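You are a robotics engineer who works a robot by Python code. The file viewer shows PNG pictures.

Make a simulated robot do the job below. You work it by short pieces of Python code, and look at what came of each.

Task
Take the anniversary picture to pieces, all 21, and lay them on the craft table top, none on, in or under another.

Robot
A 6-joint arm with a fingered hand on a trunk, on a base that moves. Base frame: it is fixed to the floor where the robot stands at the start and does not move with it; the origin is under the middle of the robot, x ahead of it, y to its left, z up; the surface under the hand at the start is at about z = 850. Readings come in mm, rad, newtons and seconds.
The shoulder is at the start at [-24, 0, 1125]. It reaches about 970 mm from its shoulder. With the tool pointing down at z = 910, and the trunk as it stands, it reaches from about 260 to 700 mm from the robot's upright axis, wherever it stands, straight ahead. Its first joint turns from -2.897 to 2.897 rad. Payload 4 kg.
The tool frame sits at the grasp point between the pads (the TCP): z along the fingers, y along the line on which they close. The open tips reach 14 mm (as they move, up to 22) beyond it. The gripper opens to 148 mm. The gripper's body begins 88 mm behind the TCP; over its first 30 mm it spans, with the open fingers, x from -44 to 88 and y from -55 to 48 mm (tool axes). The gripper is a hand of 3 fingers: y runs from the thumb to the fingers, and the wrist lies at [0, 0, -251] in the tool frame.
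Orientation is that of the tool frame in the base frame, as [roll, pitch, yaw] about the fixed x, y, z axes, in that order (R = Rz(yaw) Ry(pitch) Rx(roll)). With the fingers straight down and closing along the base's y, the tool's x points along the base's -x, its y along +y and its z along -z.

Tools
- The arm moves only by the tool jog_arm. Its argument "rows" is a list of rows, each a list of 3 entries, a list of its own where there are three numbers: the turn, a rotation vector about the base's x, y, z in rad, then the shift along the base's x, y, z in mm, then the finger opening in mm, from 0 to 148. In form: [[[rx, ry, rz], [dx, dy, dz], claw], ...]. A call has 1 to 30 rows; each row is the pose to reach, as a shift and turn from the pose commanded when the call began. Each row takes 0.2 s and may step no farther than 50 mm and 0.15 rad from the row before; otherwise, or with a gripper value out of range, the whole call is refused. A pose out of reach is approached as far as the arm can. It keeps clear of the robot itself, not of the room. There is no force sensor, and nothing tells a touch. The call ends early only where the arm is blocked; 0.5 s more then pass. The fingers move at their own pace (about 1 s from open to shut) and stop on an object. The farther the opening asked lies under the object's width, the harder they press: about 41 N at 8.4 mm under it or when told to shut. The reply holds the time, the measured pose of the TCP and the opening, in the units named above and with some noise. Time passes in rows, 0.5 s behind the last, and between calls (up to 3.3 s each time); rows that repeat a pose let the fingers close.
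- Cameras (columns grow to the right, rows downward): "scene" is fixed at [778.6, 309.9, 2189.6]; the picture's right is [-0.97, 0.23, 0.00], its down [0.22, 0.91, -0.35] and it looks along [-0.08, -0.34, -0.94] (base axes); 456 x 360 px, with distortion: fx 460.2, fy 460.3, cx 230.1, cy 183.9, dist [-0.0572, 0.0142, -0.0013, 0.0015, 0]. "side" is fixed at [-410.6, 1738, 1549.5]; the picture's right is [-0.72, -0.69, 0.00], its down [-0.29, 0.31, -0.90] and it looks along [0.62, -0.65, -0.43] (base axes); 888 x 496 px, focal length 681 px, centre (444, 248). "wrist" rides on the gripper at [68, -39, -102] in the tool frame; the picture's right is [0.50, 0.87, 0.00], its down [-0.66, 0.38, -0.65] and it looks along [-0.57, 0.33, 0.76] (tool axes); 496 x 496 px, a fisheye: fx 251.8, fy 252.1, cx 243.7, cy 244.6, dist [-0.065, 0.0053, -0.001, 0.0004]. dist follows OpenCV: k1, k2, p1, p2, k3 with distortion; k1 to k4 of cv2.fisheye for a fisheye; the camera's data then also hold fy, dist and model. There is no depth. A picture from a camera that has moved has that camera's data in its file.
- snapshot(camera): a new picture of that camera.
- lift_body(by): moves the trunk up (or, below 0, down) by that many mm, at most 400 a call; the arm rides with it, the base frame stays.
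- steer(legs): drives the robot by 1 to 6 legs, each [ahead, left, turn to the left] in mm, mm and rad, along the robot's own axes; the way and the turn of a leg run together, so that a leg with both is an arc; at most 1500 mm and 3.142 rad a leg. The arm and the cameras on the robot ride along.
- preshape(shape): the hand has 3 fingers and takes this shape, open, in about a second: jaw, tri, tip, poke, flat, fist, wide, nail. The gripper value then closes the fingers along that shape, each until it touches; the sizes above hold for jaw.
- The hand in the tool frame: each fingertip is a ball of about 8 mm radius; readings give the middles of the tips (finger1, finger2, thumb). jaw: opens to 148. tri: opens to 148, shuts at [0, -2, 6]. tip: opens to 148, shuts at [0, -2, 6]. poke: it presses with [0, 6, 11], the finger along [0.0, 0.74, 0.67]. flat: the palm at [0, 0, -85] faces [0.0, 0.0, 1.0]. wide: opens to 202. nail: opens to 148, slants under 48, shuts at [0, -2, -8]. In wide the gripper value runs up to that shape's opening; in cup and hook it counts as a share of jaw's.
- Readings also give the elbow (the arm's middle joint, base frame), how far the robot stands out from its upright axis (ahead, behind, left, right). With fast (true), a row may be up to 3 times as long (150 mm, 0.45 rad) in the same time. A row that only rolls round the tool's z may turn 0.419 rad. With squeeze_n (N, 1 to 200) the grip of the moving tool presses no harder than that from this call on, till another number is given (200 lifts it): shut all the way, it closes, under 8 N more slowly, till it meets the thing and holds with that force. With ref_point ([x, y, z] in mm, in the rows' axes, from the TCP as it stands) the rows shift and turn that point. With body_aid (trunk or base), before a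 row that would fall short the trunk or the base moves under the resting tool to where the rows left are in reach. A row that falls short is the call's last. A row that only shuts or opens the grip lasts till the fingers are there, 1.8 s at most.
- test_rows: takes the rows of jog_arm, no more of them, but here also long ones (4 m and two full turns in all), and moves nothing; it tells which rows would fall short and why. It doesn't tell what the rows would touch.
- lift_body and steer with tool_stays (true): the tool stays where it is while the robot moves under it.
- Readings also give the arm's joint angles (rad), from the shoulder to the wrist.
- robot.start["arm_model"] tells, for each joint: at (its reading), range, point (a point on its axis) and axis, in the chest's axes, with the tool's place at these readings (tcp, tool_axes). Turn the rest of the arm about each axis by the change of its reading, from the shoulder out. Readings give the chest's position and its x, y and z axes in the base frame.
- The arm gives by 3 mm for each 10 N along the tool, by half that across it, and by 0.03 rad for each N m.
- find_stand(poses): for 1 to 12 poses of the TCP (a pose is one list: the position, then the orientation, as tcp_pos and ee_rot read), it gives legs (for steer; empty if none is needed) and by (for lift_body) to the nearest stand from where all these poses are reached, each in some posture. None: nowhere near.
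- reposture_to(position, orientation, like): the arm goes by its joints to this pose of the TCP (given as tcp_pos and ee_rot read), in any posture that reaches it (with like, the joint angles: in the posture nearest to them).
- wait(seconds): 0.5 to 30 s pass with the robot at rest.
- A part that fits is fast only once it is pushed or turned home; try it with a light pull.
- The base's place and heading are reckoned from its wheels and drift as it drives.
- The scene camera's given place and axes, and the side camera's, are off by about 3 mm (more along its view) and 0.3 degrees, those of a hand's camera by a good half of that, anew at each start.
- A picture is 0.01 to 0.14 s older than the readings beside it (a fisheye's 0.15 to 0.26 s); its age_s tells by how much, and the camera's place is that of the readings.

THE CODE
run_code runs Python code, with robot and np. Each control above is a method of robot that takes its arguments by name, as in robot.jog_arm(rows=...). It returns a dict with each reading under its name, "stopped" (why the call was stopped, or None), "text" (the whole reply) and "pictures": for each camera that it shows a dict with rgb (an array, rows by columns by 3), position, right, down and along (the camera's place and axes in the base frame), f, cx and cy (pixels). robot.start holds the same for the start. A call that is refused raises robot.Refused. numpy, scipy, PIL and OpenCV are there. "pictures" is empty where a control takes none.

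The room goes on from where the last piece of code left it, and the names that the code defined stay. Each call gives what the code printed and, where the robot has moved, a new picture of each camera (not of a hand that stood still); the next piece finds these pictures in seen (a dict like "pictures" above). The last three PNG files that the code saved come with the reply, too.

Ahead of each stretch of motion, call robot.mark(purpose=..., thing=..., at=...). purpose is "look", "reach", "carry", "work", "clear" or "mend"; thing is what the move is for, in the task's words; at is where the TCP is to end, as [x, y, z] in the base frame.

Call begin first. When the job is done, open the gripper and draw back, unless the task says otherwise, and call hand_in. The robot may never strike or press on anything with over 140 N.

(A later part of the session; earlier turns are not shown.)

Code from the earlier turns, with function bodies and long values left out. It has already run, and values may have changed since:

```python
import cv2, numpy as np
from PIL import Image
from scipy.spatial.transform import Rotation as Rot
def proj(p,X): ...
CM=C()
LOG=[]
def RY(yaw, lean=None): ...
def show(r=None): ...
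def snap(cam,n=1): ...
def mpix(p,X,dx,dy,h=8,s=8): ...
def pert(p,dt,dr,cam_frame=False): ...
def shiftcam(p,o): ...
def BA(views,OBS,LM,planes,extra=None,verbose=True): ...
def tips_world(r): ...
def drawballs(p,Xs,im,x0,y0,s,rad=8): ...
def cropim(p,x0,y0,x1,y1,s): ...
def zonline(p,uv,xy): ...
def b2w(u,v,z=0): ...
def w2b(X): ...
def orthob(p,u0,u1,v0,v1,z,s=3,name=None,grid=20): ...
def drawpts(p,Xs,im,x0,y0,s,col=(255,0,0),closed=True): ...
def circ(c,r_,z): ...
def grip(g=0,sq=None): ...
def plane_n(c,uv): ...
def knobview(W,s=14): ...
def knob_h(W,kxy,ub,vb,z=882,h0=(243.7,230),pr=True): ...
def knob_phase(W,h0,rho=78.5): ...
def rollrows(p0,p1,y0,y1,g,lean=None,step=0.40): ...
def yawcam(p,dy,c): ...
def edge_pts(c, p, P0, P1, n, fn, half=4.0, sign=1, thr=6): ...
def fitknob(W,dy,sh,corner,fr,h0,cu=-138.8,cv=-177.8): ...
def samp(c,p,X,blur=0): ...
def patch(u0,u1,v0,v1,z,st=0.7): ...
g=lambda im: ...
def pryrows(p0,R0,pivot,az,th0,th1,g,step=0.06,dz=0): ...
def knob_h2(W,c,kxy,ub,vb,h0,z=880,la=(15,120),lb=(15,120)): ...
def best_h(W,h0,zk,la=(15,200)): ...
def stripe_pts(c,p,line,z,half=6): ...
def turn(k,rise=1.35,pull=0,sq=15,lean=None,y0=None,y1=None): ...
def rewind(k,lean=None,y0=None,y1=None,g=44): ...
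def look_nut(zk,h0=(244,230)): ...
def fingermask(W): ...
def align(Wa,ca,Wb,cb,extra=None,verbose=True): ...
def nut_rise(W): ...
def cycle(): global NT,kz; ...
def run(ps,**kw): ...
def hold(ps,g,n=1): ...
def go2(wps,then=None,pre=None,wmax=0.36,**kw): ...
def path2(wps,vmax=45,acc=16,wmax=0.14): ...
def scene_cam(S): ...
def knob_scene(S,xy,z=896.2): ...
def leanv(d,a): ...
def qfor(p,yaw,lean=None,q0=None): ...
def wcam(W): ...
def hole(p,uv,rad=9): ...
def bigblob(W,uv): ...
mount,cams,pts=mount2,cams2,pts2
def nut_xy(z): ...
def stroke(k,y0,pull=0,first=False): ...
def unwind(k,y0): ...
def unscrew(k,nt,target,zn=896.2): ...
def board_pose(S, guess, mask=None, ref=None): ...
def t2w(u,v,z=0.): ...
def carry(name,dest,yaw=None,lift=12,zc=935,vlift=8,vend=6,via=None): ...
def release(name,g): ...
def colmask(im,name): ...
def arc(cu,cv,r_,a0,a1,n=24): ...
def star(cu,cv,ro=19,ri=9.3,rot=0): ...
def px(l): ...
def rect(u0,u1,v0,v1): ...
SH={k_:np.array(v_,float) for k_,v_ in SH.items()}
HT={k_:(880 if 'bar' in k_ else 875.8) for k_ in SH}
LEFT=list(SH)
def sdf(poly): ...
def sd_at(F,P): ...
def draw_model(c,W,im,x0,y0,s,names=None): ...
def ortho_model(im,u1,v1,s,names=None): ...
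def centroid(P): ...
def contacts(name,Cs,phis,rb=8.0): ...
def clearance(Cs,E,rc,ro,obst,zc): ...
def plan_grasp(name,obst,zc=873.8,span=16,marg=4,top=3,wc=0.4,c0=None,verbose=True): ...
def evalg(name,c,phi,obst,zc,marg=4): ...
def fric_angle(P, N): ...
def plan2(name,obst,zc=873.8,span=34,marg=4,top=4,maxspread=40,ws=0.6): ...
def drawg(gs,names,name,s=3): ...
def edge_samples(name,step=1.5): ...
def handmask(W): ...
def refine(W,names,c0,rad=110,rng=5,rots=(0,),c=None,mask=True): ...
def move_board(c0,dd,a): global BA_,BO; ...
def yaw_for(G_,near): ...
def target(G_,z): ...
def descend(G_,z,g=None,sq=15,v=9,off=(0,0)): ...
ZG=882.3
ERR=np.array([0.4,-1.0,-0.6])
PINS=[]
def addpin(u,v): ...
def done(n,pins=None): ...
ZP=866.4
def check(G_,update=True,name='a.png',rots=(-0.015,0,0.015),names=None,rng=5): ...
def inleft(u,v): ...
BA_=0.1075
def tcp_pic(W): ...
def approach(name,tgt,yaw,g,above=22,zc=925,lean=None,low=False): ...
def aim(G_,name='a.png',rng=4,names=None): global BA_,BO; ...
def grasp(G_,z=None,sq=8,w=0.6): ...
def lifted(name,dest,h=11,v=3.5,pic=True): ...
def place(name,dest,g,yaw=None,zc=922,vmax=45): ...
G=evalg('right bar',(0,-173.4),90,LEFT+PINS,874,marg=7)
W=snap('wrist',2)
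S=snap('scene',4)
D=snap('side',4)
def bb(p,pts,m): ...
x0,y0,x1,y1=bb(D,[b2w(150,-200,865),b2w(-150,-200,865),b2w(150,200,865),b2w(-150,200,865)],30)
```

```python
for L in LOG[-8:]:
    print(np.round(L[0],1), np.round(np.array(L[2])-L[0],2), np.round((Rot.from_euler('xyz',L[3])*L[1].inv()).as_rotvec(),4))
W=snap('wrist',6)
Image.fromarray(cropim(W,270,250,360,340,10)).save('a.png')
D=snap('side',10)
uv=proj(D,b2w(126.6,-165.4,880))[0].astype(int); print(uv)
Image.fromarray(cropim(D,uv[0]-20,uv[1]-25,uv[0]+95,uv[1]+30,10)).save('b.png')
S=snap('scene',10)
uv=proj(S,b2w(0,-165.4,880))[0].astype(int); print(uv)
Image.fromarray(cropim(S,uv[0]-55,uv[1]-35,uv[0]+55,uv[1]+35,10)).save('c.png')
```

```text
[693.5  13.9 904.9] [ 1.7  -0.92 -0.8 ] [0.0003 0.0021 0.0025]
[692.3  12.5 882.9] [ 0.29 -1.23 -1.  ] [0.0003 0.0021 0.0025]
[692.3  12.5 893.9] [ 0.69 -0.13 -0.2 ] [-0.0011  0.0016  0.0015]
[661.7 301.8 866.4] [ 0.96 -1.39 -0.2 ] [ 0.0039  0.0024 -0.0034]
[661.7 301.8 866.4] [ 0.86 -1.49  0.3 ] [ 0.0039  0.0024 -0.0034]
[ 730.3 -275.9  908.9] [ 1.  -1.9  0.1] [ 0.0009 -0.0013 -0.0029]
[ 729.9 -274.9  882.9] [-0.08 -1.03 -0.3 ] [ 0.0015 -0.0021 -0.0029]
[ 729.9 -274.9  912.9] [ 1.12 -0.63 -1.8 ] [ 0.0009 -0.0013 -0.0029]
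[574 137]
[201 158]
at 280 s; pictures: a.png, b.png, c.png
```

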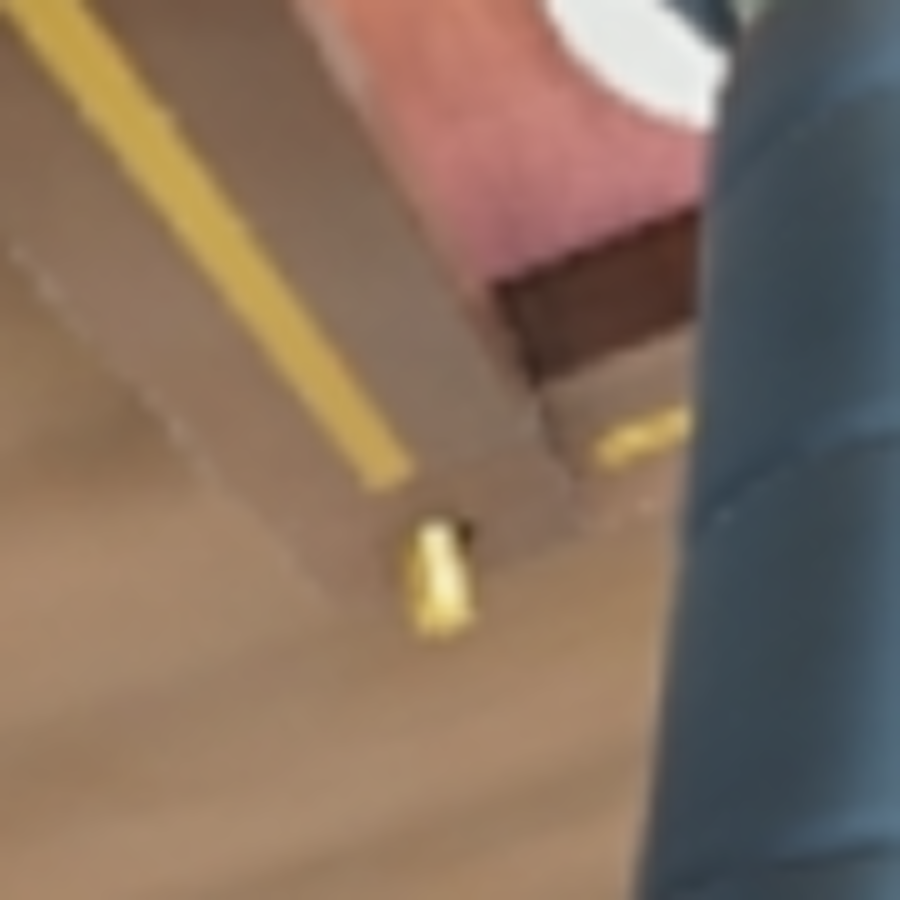

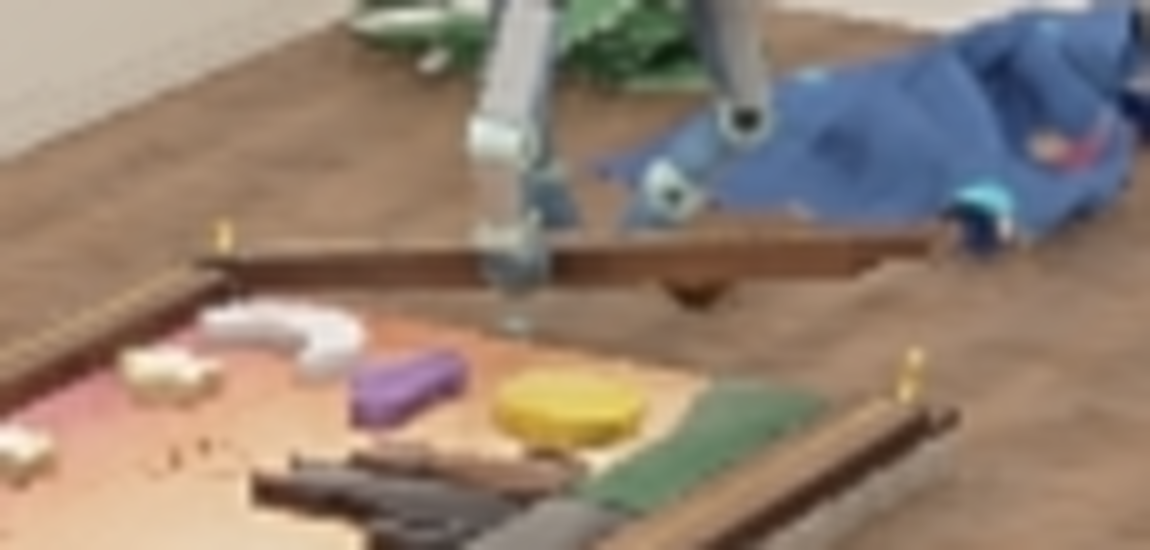

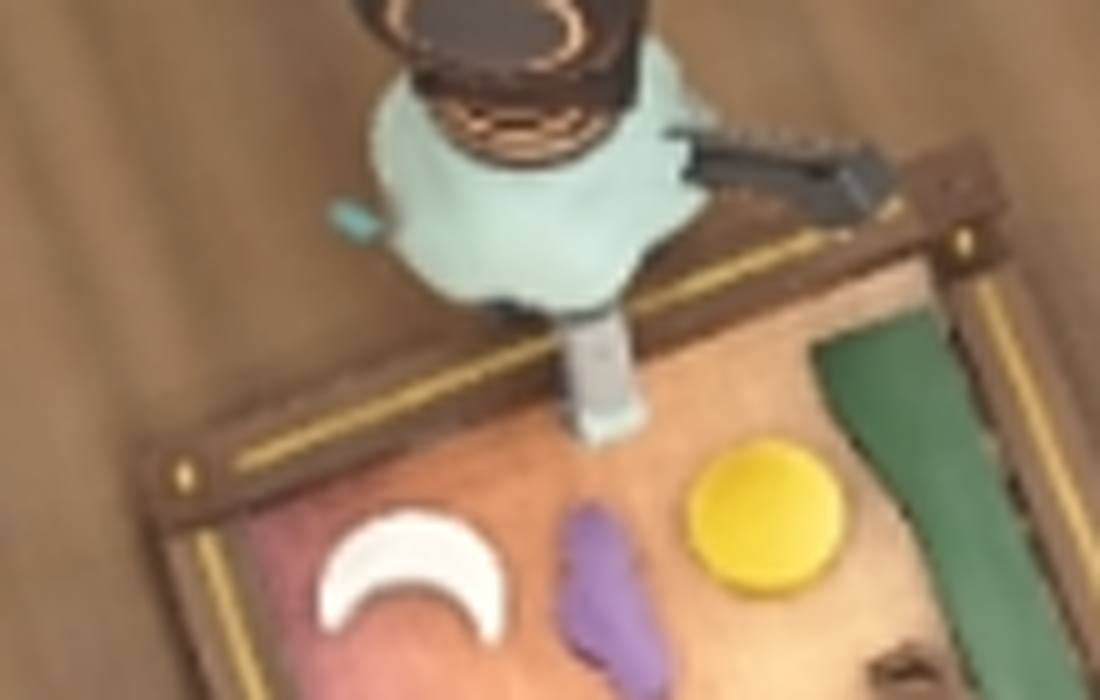

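```python
from scipy.optimize import least_squares
cs=scene_cam(S); cw=wcam(W); print(cams.keys())
cd=dict(cams['D']) if 'D' in cams else dict(D); cd['rgb']=D['rgb']
def barpts(x,P):
    # x: hole shift (du,dv,dz), pitch (near end up), yaw, roll ; P in bar coords about far hole top
    Rm=Rot.from_euler('z',BA_+x[4])*Rot.from_euler('y',x[3])*Rot.from_euler('x',x[5])
    return b2w(126.6+x[0],-165.4+x[1],880+x[2])+Rm.apply(np.array(P,float))
def drawbar(c,x,x0,y0,x1,y1,s):
    im=cropim(c,x0,y0,x1,y1,s).copy()
    Ls=[[(13,-13,0),(13,13,0),(-266.2,13,0),(-266.2,-13,0),(13,-13,0)],[(13,13,0),(13,13,-7.5),(-13,13,-7.5),(-13,13,-15),(-240.2,13,-15),(-240.2,13,-7.5),(-266.2,13,-7.5),(-266.2,13,0)],[(-13,-13,0),(-13,13,0)],[(-240.2,-13,0),(-240.2,13,0)],[(-253.2+3*np.cos(a),3*np.sin(a),0) for a in np.linspace(0,6.3,12)]]
    for L in Ls:
        L=np.array(L,float); P=np.vstack([np.linspace(L[i],L[i+1],30) for i in range(len(L)-1)])
        uv=(proj(c,barpts(x,P))-[x0,y0]+.5)*s
        cv2.polylines(im,[uv.astype(np.int32)],False,(0,255,255),1,cv2.LINE_AA)
    return im
# observations
oS=np.array([146+95.5-.5,123+18.5-.5])
oW=np.array([[168,131],[268,42]])/2-.5   # seam corners: outer, inner
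def res(y):
    x=[0,0,2.5,y[0],y[1],y[2]]
    return np.r_[(proj(cs,barpts(x,[(-253.2,0,0)]))[0]-oS)*2,(proj(cw,barpts(x,[(-240.2,-13,0),(-240.2,13,0)]))-oW).ravel()*0.5,y[2]*10]
o=least_squares(res,[0.2,0,0]); print(o.x,o.fun.round(2))
xb=[0,0,2.5,*o.x]
Image.fromarray(drawbar(cw,xb,50,0,350,330,3)).save('a.png')
Image.fromarray(drawbar(cd,xb,554,112,669,167,10)).save('b.png')
Image.fromarray(drawbar(cs,xb,146,123,256,193,10)).save('c.png')
print(w2b(CM.p+ERR))
```

```text
dict_keys(['S', 'D', 'W0', 'W1', 'W2', 'W3', 'W6', 'W13', 'W10', 'W11', 'W14', 'W15'])
[ 0.19427328 -0.02037176  0.03278454] [ 0.06 -0.62  0.14  0.45  0.45 -0.15  0.33]
[  -0.31214401 -172.32962718]
at 280 s; pictures: a.png, b.png, c.png
```

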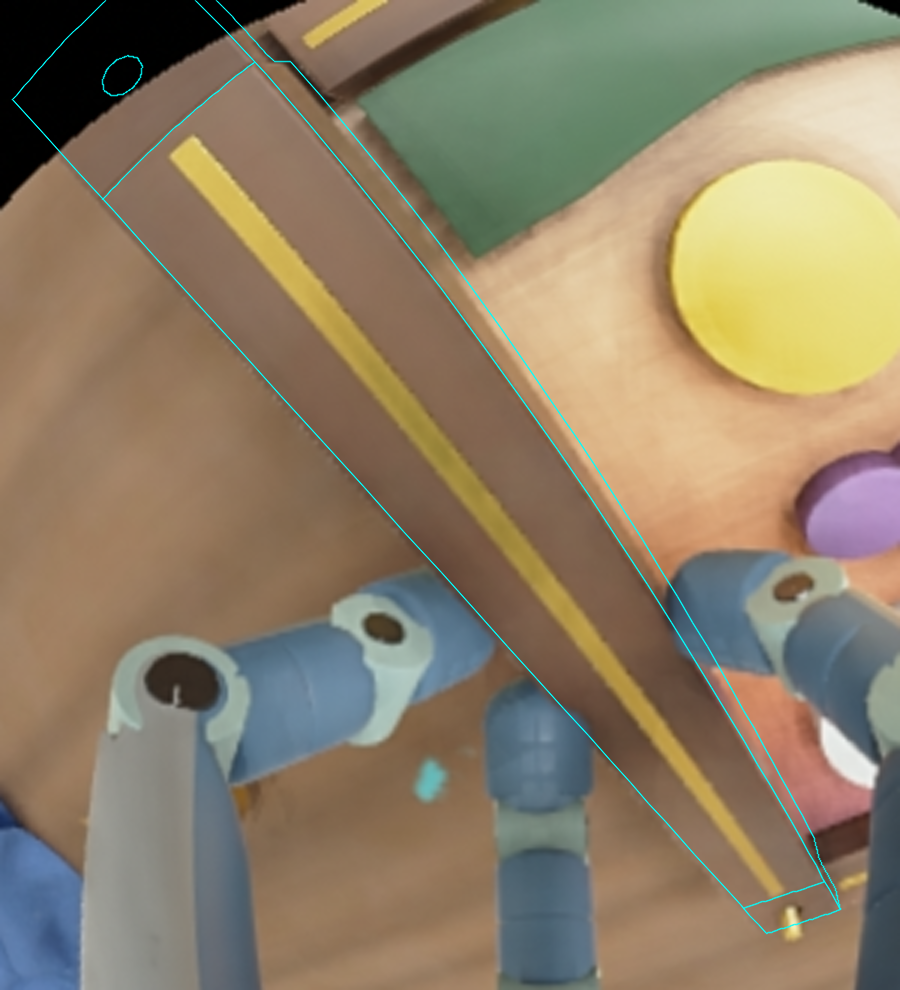

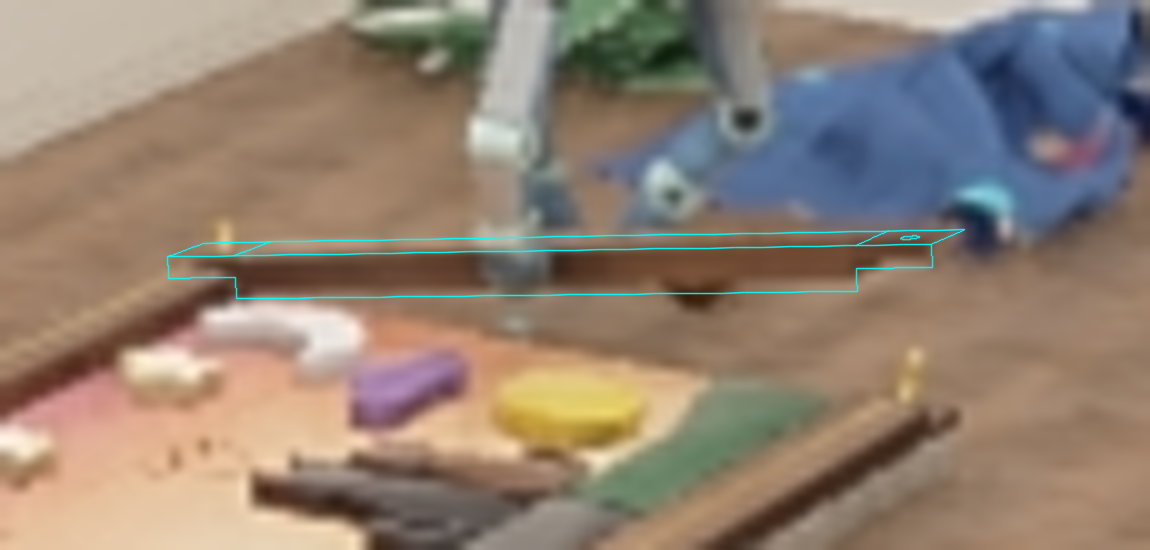

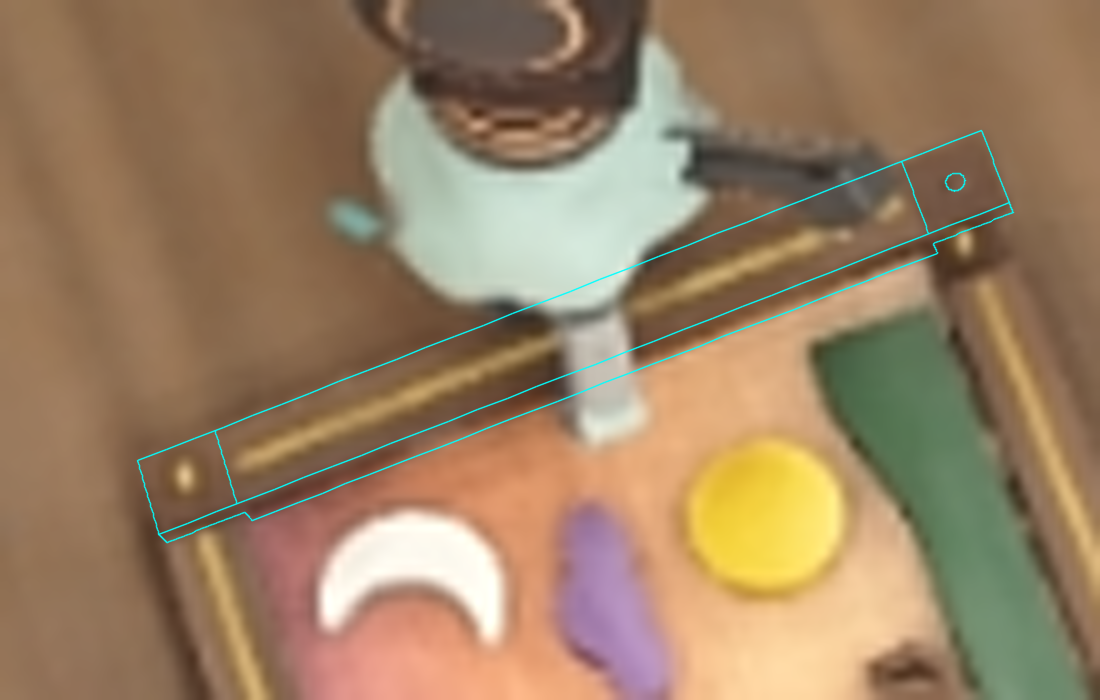

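```python
eu=np.array([np.cos(BA_),np.sin(BA_),0]); ev=np.array([-np.sin(BA_),np.cos(BA_),0])
P0=CM.p.copy(); TH0=0.194
def lev(a,du=0,dv=-2.0,dz=0):
    th=TH0-a; l=-a*ev
    grip=P0+[0,0,-6]+eu*(127*(1-np.cos(th))+du)+ev*dv+[0,0,dz]
    p=grip+Rot.from_rotvec(l).apply([0,0,6])
    return (p,RY(CM.yaw,l),CM.g,CM.yaw,l)
robot.mark(purpose='mend',thing='right frame bar',at=[float(a) for a in lev(TH0,dz=3)[0]])
ps=[lev(0.0,du=-1,dv=-1),lev(0.005),lev(0.02),lev(0.04),lev(0.06),lev(0.08),lev(0.10)]
r=run(ps); show()
W=snap('wrist',3); D=snap('side',6); cw=wcam(W); cd['rgb']=D['rgb']
xb2=[0,0,2.5+12.7,TH0-0.10,-0.005,0.03]
Image.fromarray(drawbar(cw,xb2,50,0,400,350,3)).save('a.png')
Image.fromarray(cropim(cd,554,112,669,167,10)).save('b.png')
```

```text
t 281.5 tcp [ 731.2 -277.9  912.7] err [ 1.1 -1.  -0.2] rot err [ 0.001  0.001 -0.004] gap 27.7 tips [[24.1, 13.2, 6.5], [-10.0, -0.7, 5.6], [-0.1, -21.8, 3.8]] q [ 0.31  0.65  0.    1.53  0.12  0.74 -1.01] stop None
at 282 s; pictures: scene, wrist, side, a.png, b.png
```

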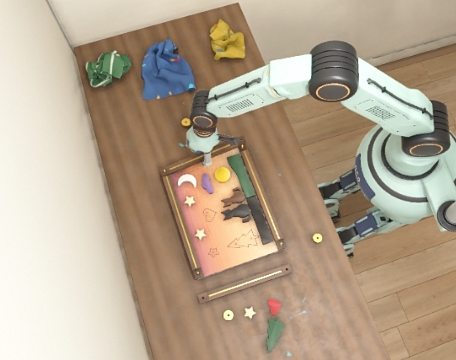

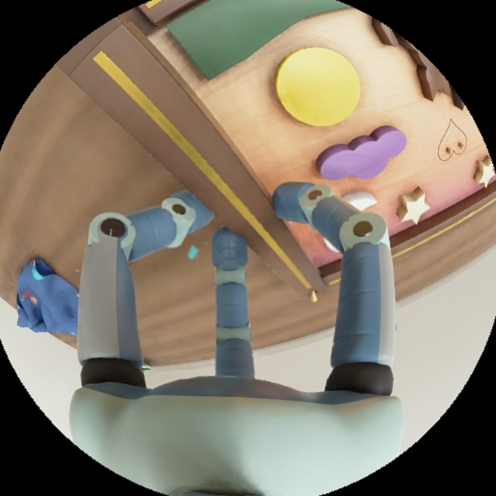

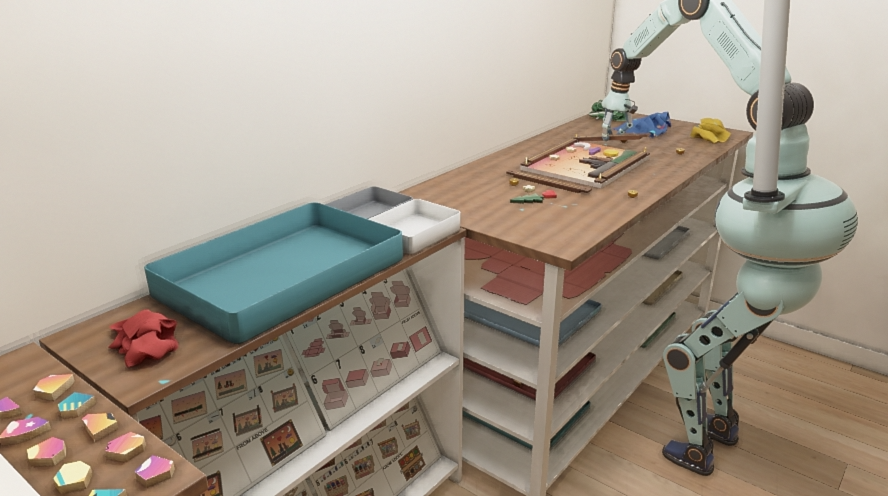

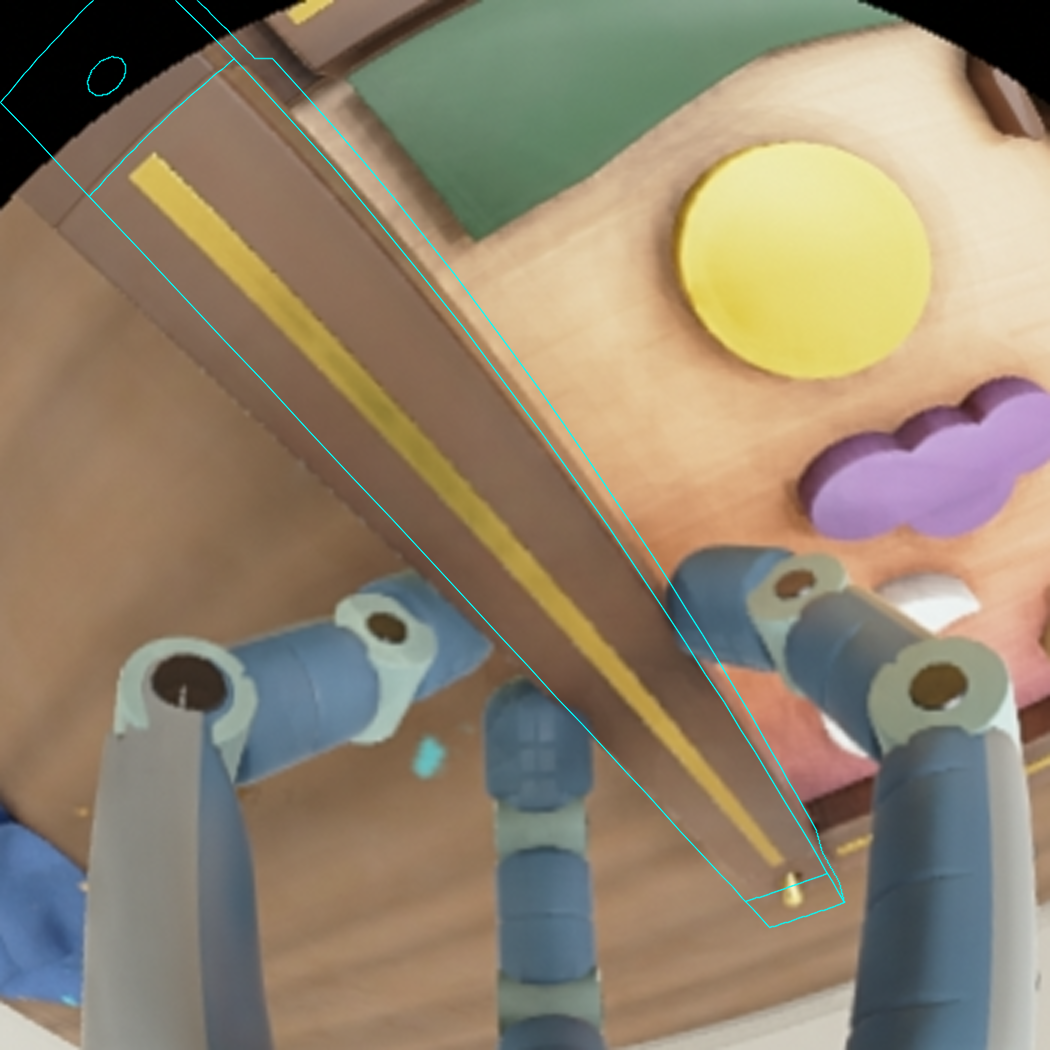

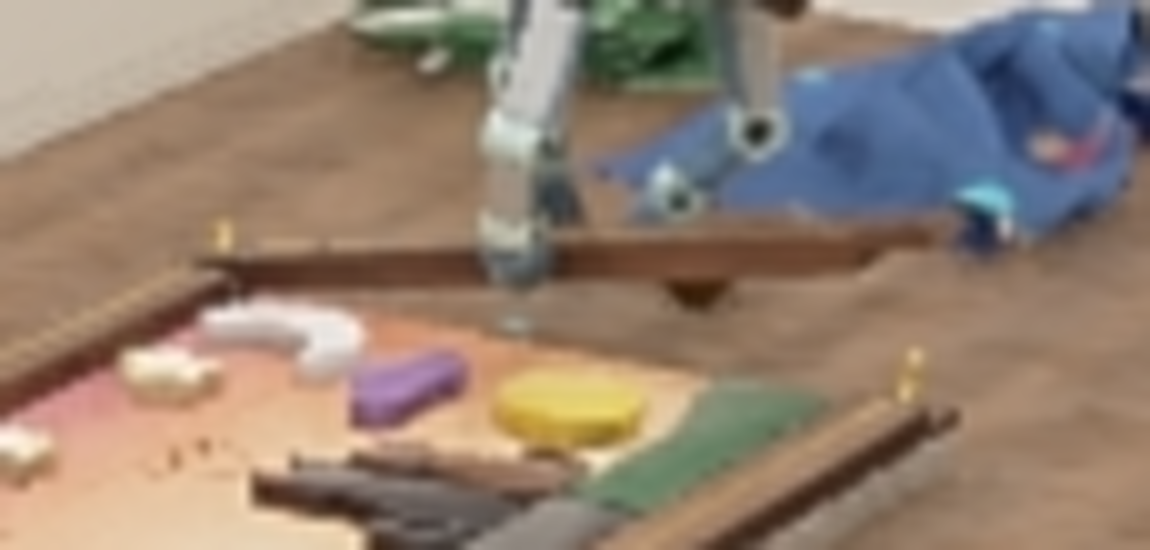

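```python
def yellow(rgb):
    f=rgb.astype(np.float32); return (f[...,1]-f[...,2])/(f[...,0]+1)
def fit_stripe(cs_,ptsf,x0,free,half=100,masks=None,span=None):
    """fit bar pose so that its gold stripe lies on the yellow pixels; ptsf(x,P)"""
    x0=np.array(x0,float); Ys=[cv2.GaussianBlur(yellow(c['rgb']),(0,0),0.7) for c in cs_]
    ts=np.linspace(span[0],span[1],60)
    def sc(y):
        x=x0.copy(); x[free]=y; tot=0
        for c,Y,m in zip(cs_,Ys,masks or [None]*len(cs_)):
            f=lambda off:(lambda uv:cv2.remap(Y,uv[:,0][None],uv[:,1][None],cv2.INTER_LINEAR)[0])(proj(c,ptsf(x,np.c_[ts,np.full(len(ts),off),np.zeros(len(ts))])).astype(np.float32))
            tot+=np.clip((f(0)*2+f(1.3)+f(-1.3))/4-0.5*(f(4.5)+f(-4.5)),-0.05,0.5).mean()
        return -tot
    return sc
S=snap('scene',8); cs=scene_cam(S)
sc=fit_stripe([cw,cs],barpts,[0,0,2.5,0.19,0,0.0],[3,4],span=(-230,-22))
Z=np.array([[sc([t,y]) for y in np.arange(-0.04,0.041,0.004)] for t in np.arange(0.15,0.25,0.005)])
i,j=np.unravel_index(Z.argmin(),Z.shape); print(0.15+0.005*i,-0.04+0.004*j,Z.min())
xb=[0,0,2.5,0.15+0.005*i,-0.04+0.004*j,0]
Image.fromarray(drawbar(cw,xb,50,0,400,350,3)).save('a.png')
Image.fromarray(drawbar(cs,xb,146,123,256,193,10)).save('c.png')
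```

```text
0.155 0.016 -0.26137
at 282 s; pictures: a.png, c.png
```

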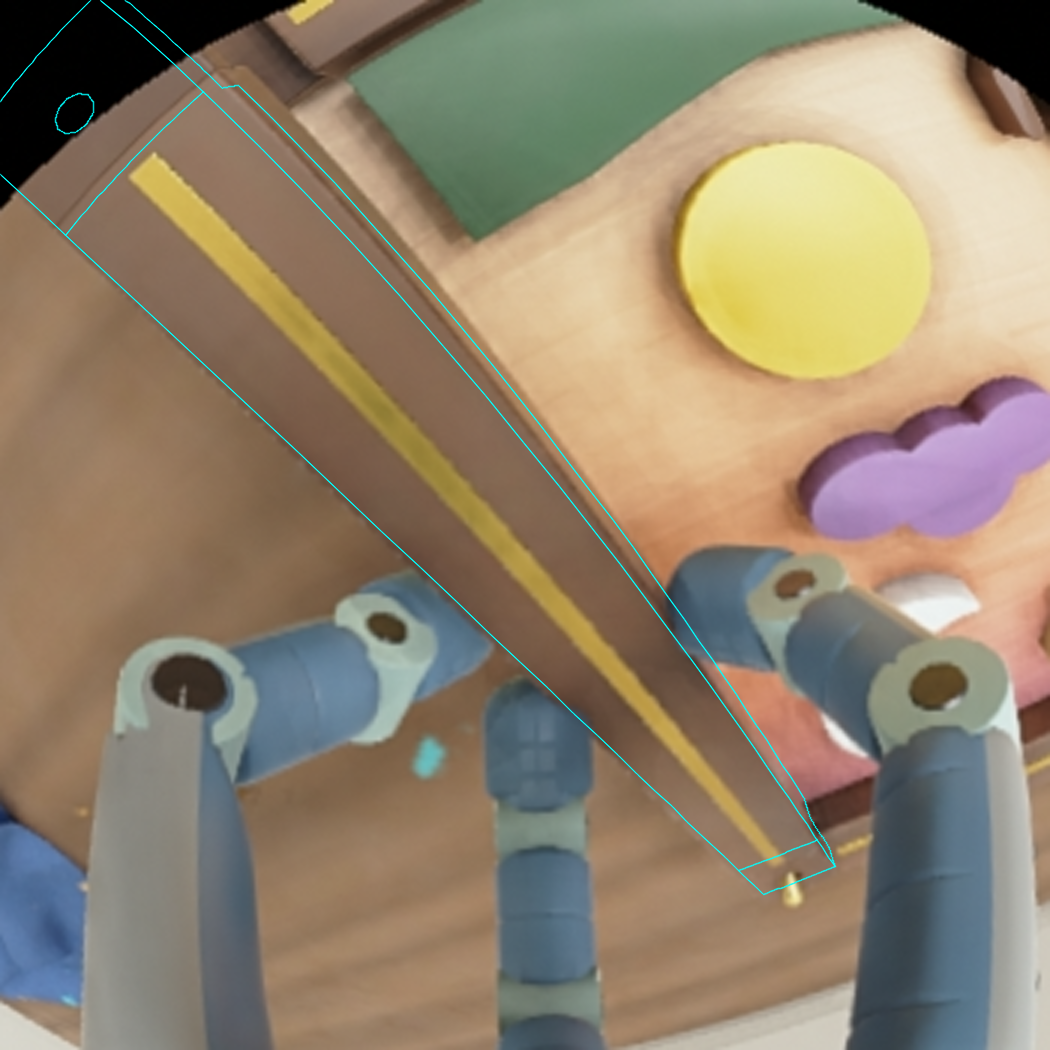

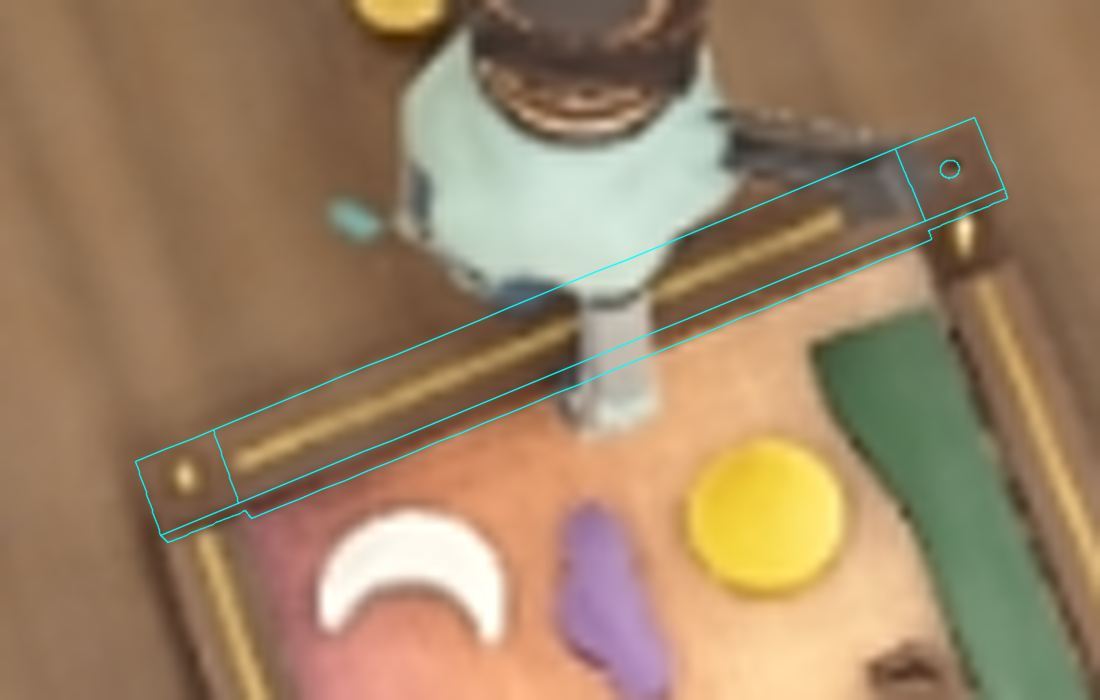

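```python
oW=np.array([[58,229],[203,56]])/3+[50,0]-.5
def res(y):
    x=[0,0,2.5,y[0],y[1],y[2]]
    return np.r_[(proj(cw,barpts(x,[(-240.2,-13,0),(-240.2,13,0)]))-oW).ravel()*0.5,y[2]*10]
o=least_squares(res,[0.2,0,0]); print(o.x,o.fun.round(2))
print([round(sc([o.x[0],y]),3) for y in np.arange(-0.02,0.021,0.004)])
print(w2b(CM.p+ERR), CM.p)
```

```text
[ 0.21282503 -0.01198022  0.09646539] [-1.07 -0.7   1.03  1.24  0.96]
[np.float32(-0.161), np.float32(-0.217), np.float32(-0.249), np.float32(-0.257), np.float32(-0.243), np.float32(-0.199), np.float32(-0.148), np.float32(-0.114), np.float32(-0.091), np.float32(-0.072), np.float32(-0.057)]
[  -0.35047153 -174.32962718] [ 730.0559125  -276.86090164  912.87002499]
at 282 s; pictures: none, as the robot has not moved
```

```python
Y0=CM.yaw
gp=P0+[0,0,-6]+eu*0.6+ev*(-5.6)+[0,0,-16.3]
robot.mark(purpose='mend',thing='right frame bar',at=[float(a) for a in gp+[0,0,6]])
r=go2([dict(p=gp+[0,0,6+6],yaw=Y0+0.024,lean=0.0*ev,v=4),dict(p=gp+[0,0,6],lean=0.04*ev,v=2.5)]); show()
W=snap('wrist',3); D=snap('side',6); cw=wcam(W); cd['rgb']=D['rgb']; S=snap('scene',6); cs=scene_cam(S)
xb=[0,0,1,0.077,0.024,0]
Image.fromarray(drawbar(cw,xb,50,0,400,350,3)).save('a.png')
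Image.fromarray(np.vstack([cropim(cd,554,112,669,167,10),drawbar(cd,xb,554,112,669,167,10)])).save('b.png')
Image.fromarray(drawbar(cs,xb,146,123,256,193,10)).save('c.png')
```

```text
t 284.8 tcp [ 732.2 -280.4  896.6] err [ 1.1 -0.   0. ] rot err [ 0.003 -0.002 -0.002] gap 27.5 tips [[25.2, 14.1, 7.1], [-8.6, -1.7, 4.5], [0.0, -23.1, 4.0]] q [ 0.29  0.75  0.    1.38  0.03  0.92 -0.96] stop None
at 286 s; pictures: scene, wrist, side, a.png, b.png, c.png
```

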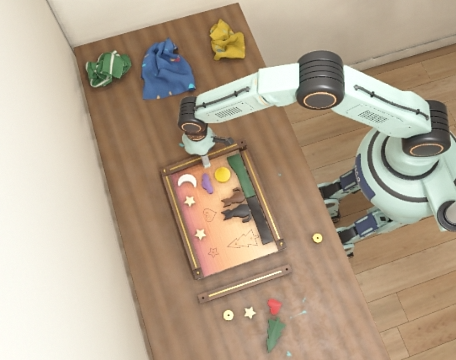

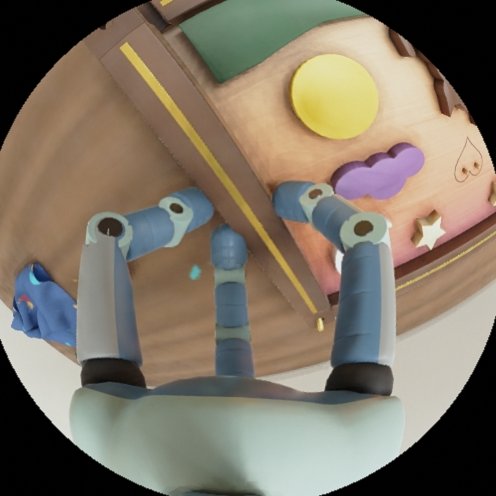

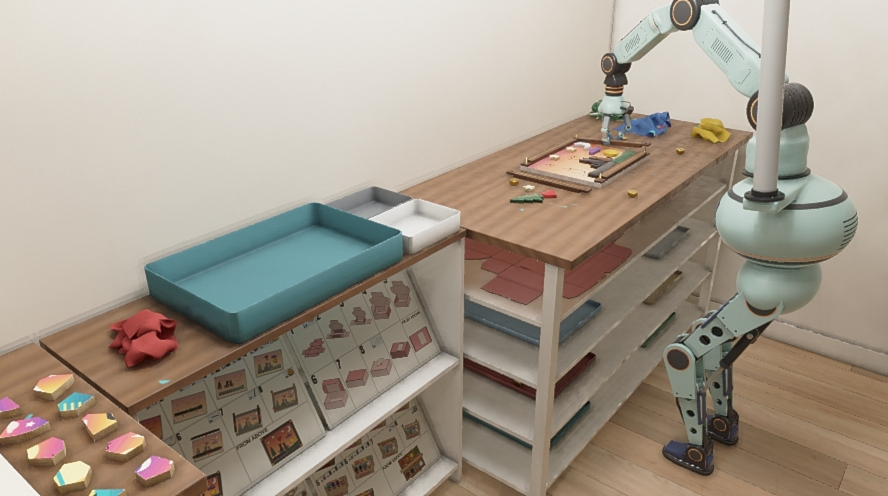

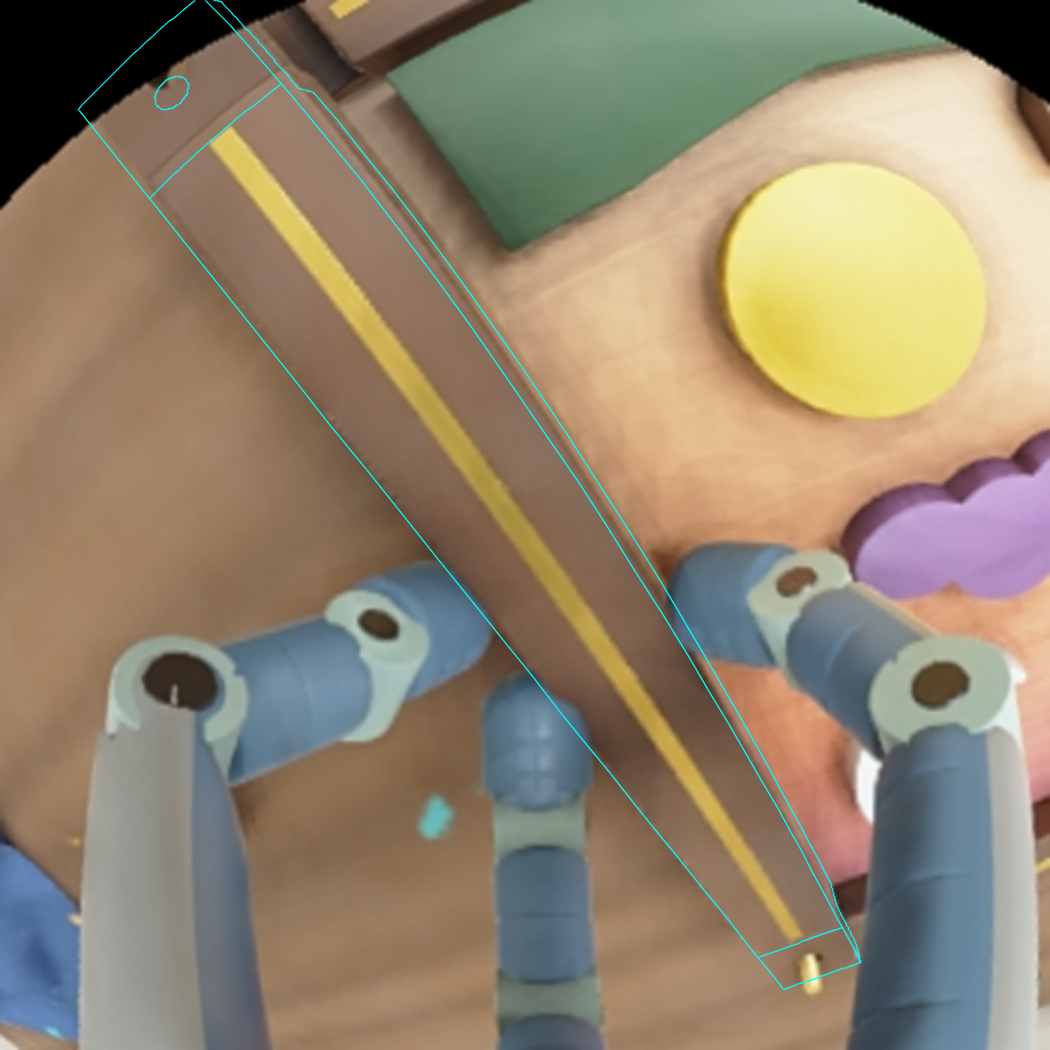

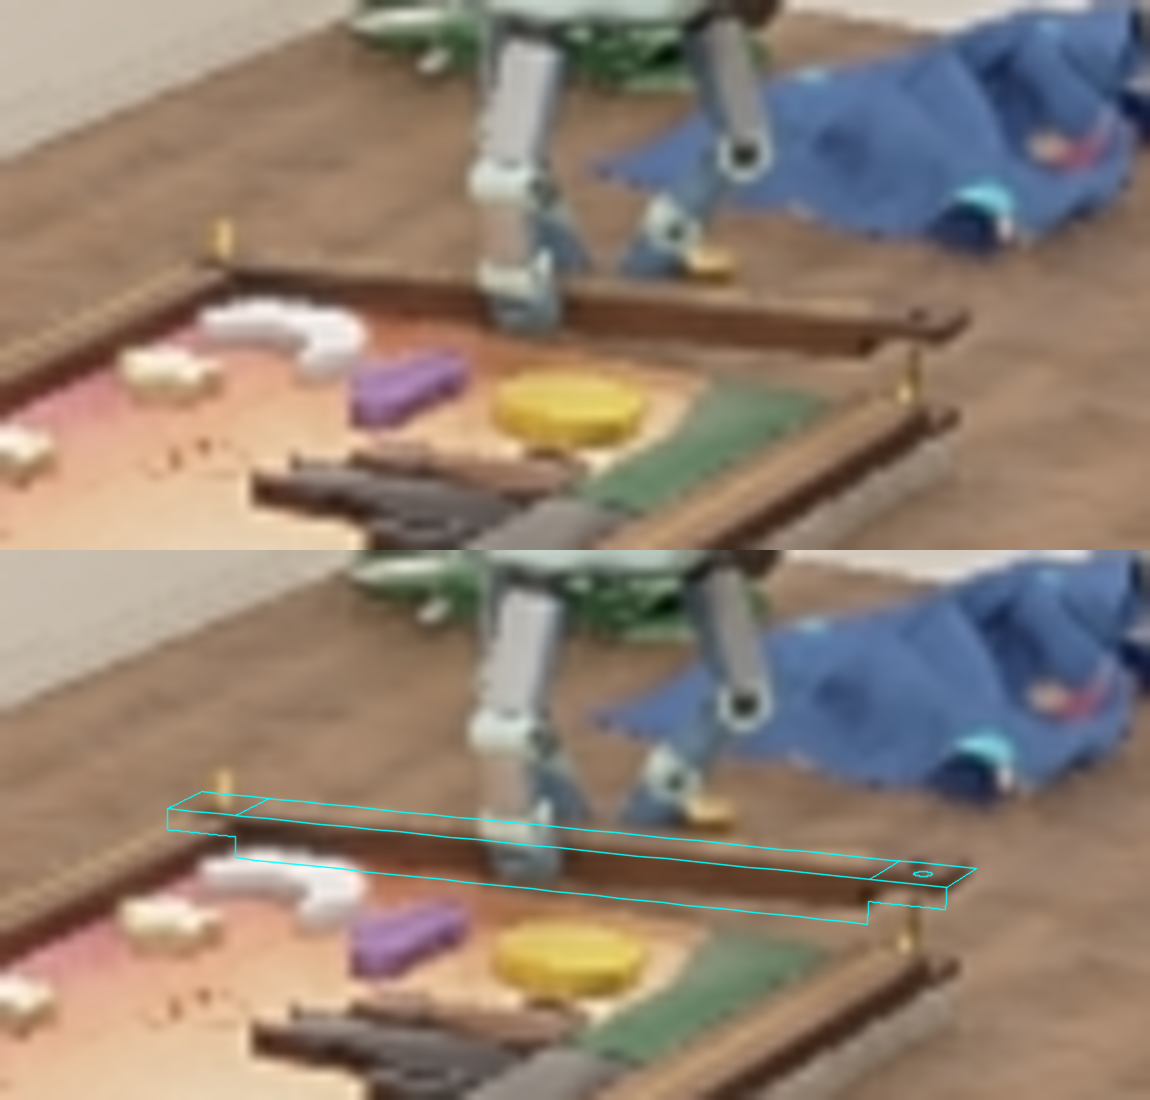

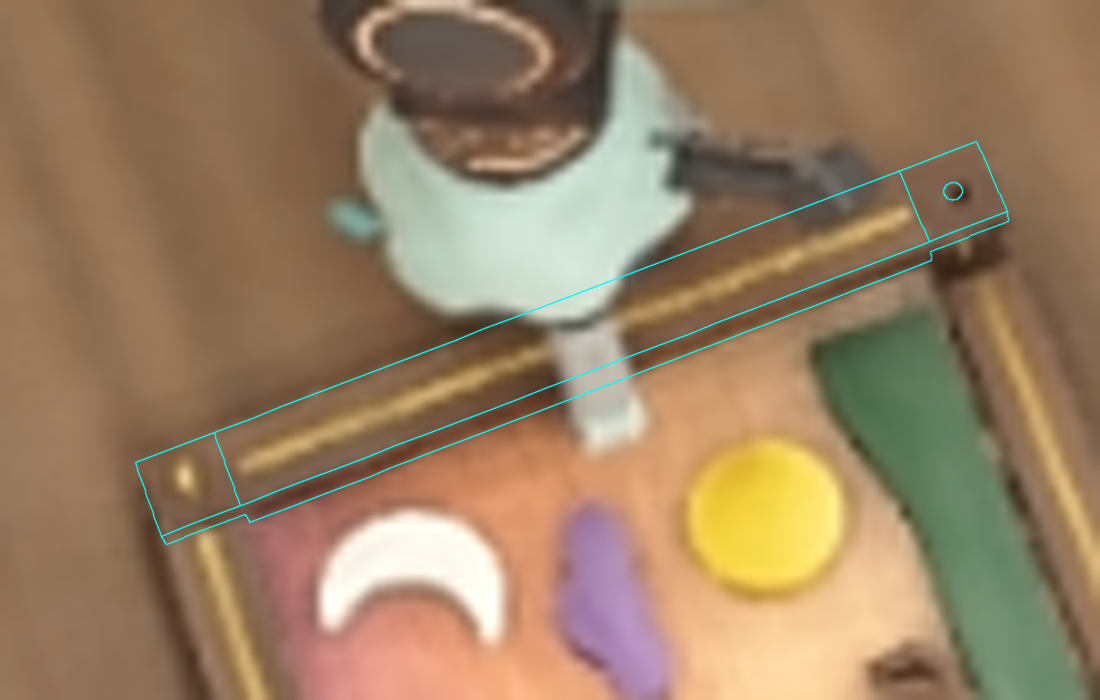

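```python
Gt=evalg('right bar',(5,-172.4),90,LEFT+PINS,874,5)
r=go2([dict(p=CM.p+[0,0,-2.4],lean=0.06*ev,v=2)],then=50); show()
W=snap('wrist',3); D=snap('side',6); cw=wcam(W); cd['rgb']=D['rgb']; S=snap('scene',6); cs=scene_cam(S)
xb=[0,0,1,0.08,0.024,0]
Image.fromarray(drawbar(cw,xb,50,0,400,350,3)).save('a.png')
Image.fromarray(np.vstack([cropim(cd,554,112,669,167,10),drawbar(cd,xb,554,112,669,167,10)])).save('b.png')
Image.fromarray(drawbar(cs,xb,146,123,256,193,10)).save('c.png')
```

```text
right bar (5, -172.4) 90 rc [28.  27.5 27.5] ang [ 0. 60. 60.] clear [ 6.9 49.6 51. ]
t 287.3 tcp [ 731.4 -280.1  893.7] err [ 0.3  0.3 -0.5] rot err [ 0.001  0.003 -0.005] gap 52.5 tips [[28.1, 17.6, 6.3], [-28.9, 16.8, 5.9], [0.7, -32.9, 5.0]] q [ 0.29  0.77  0.    1.35  0.02  0.95 -0.94] stop None
at 287 s; pictures: scene, wrist, side, a.png, b.png, c.png
```

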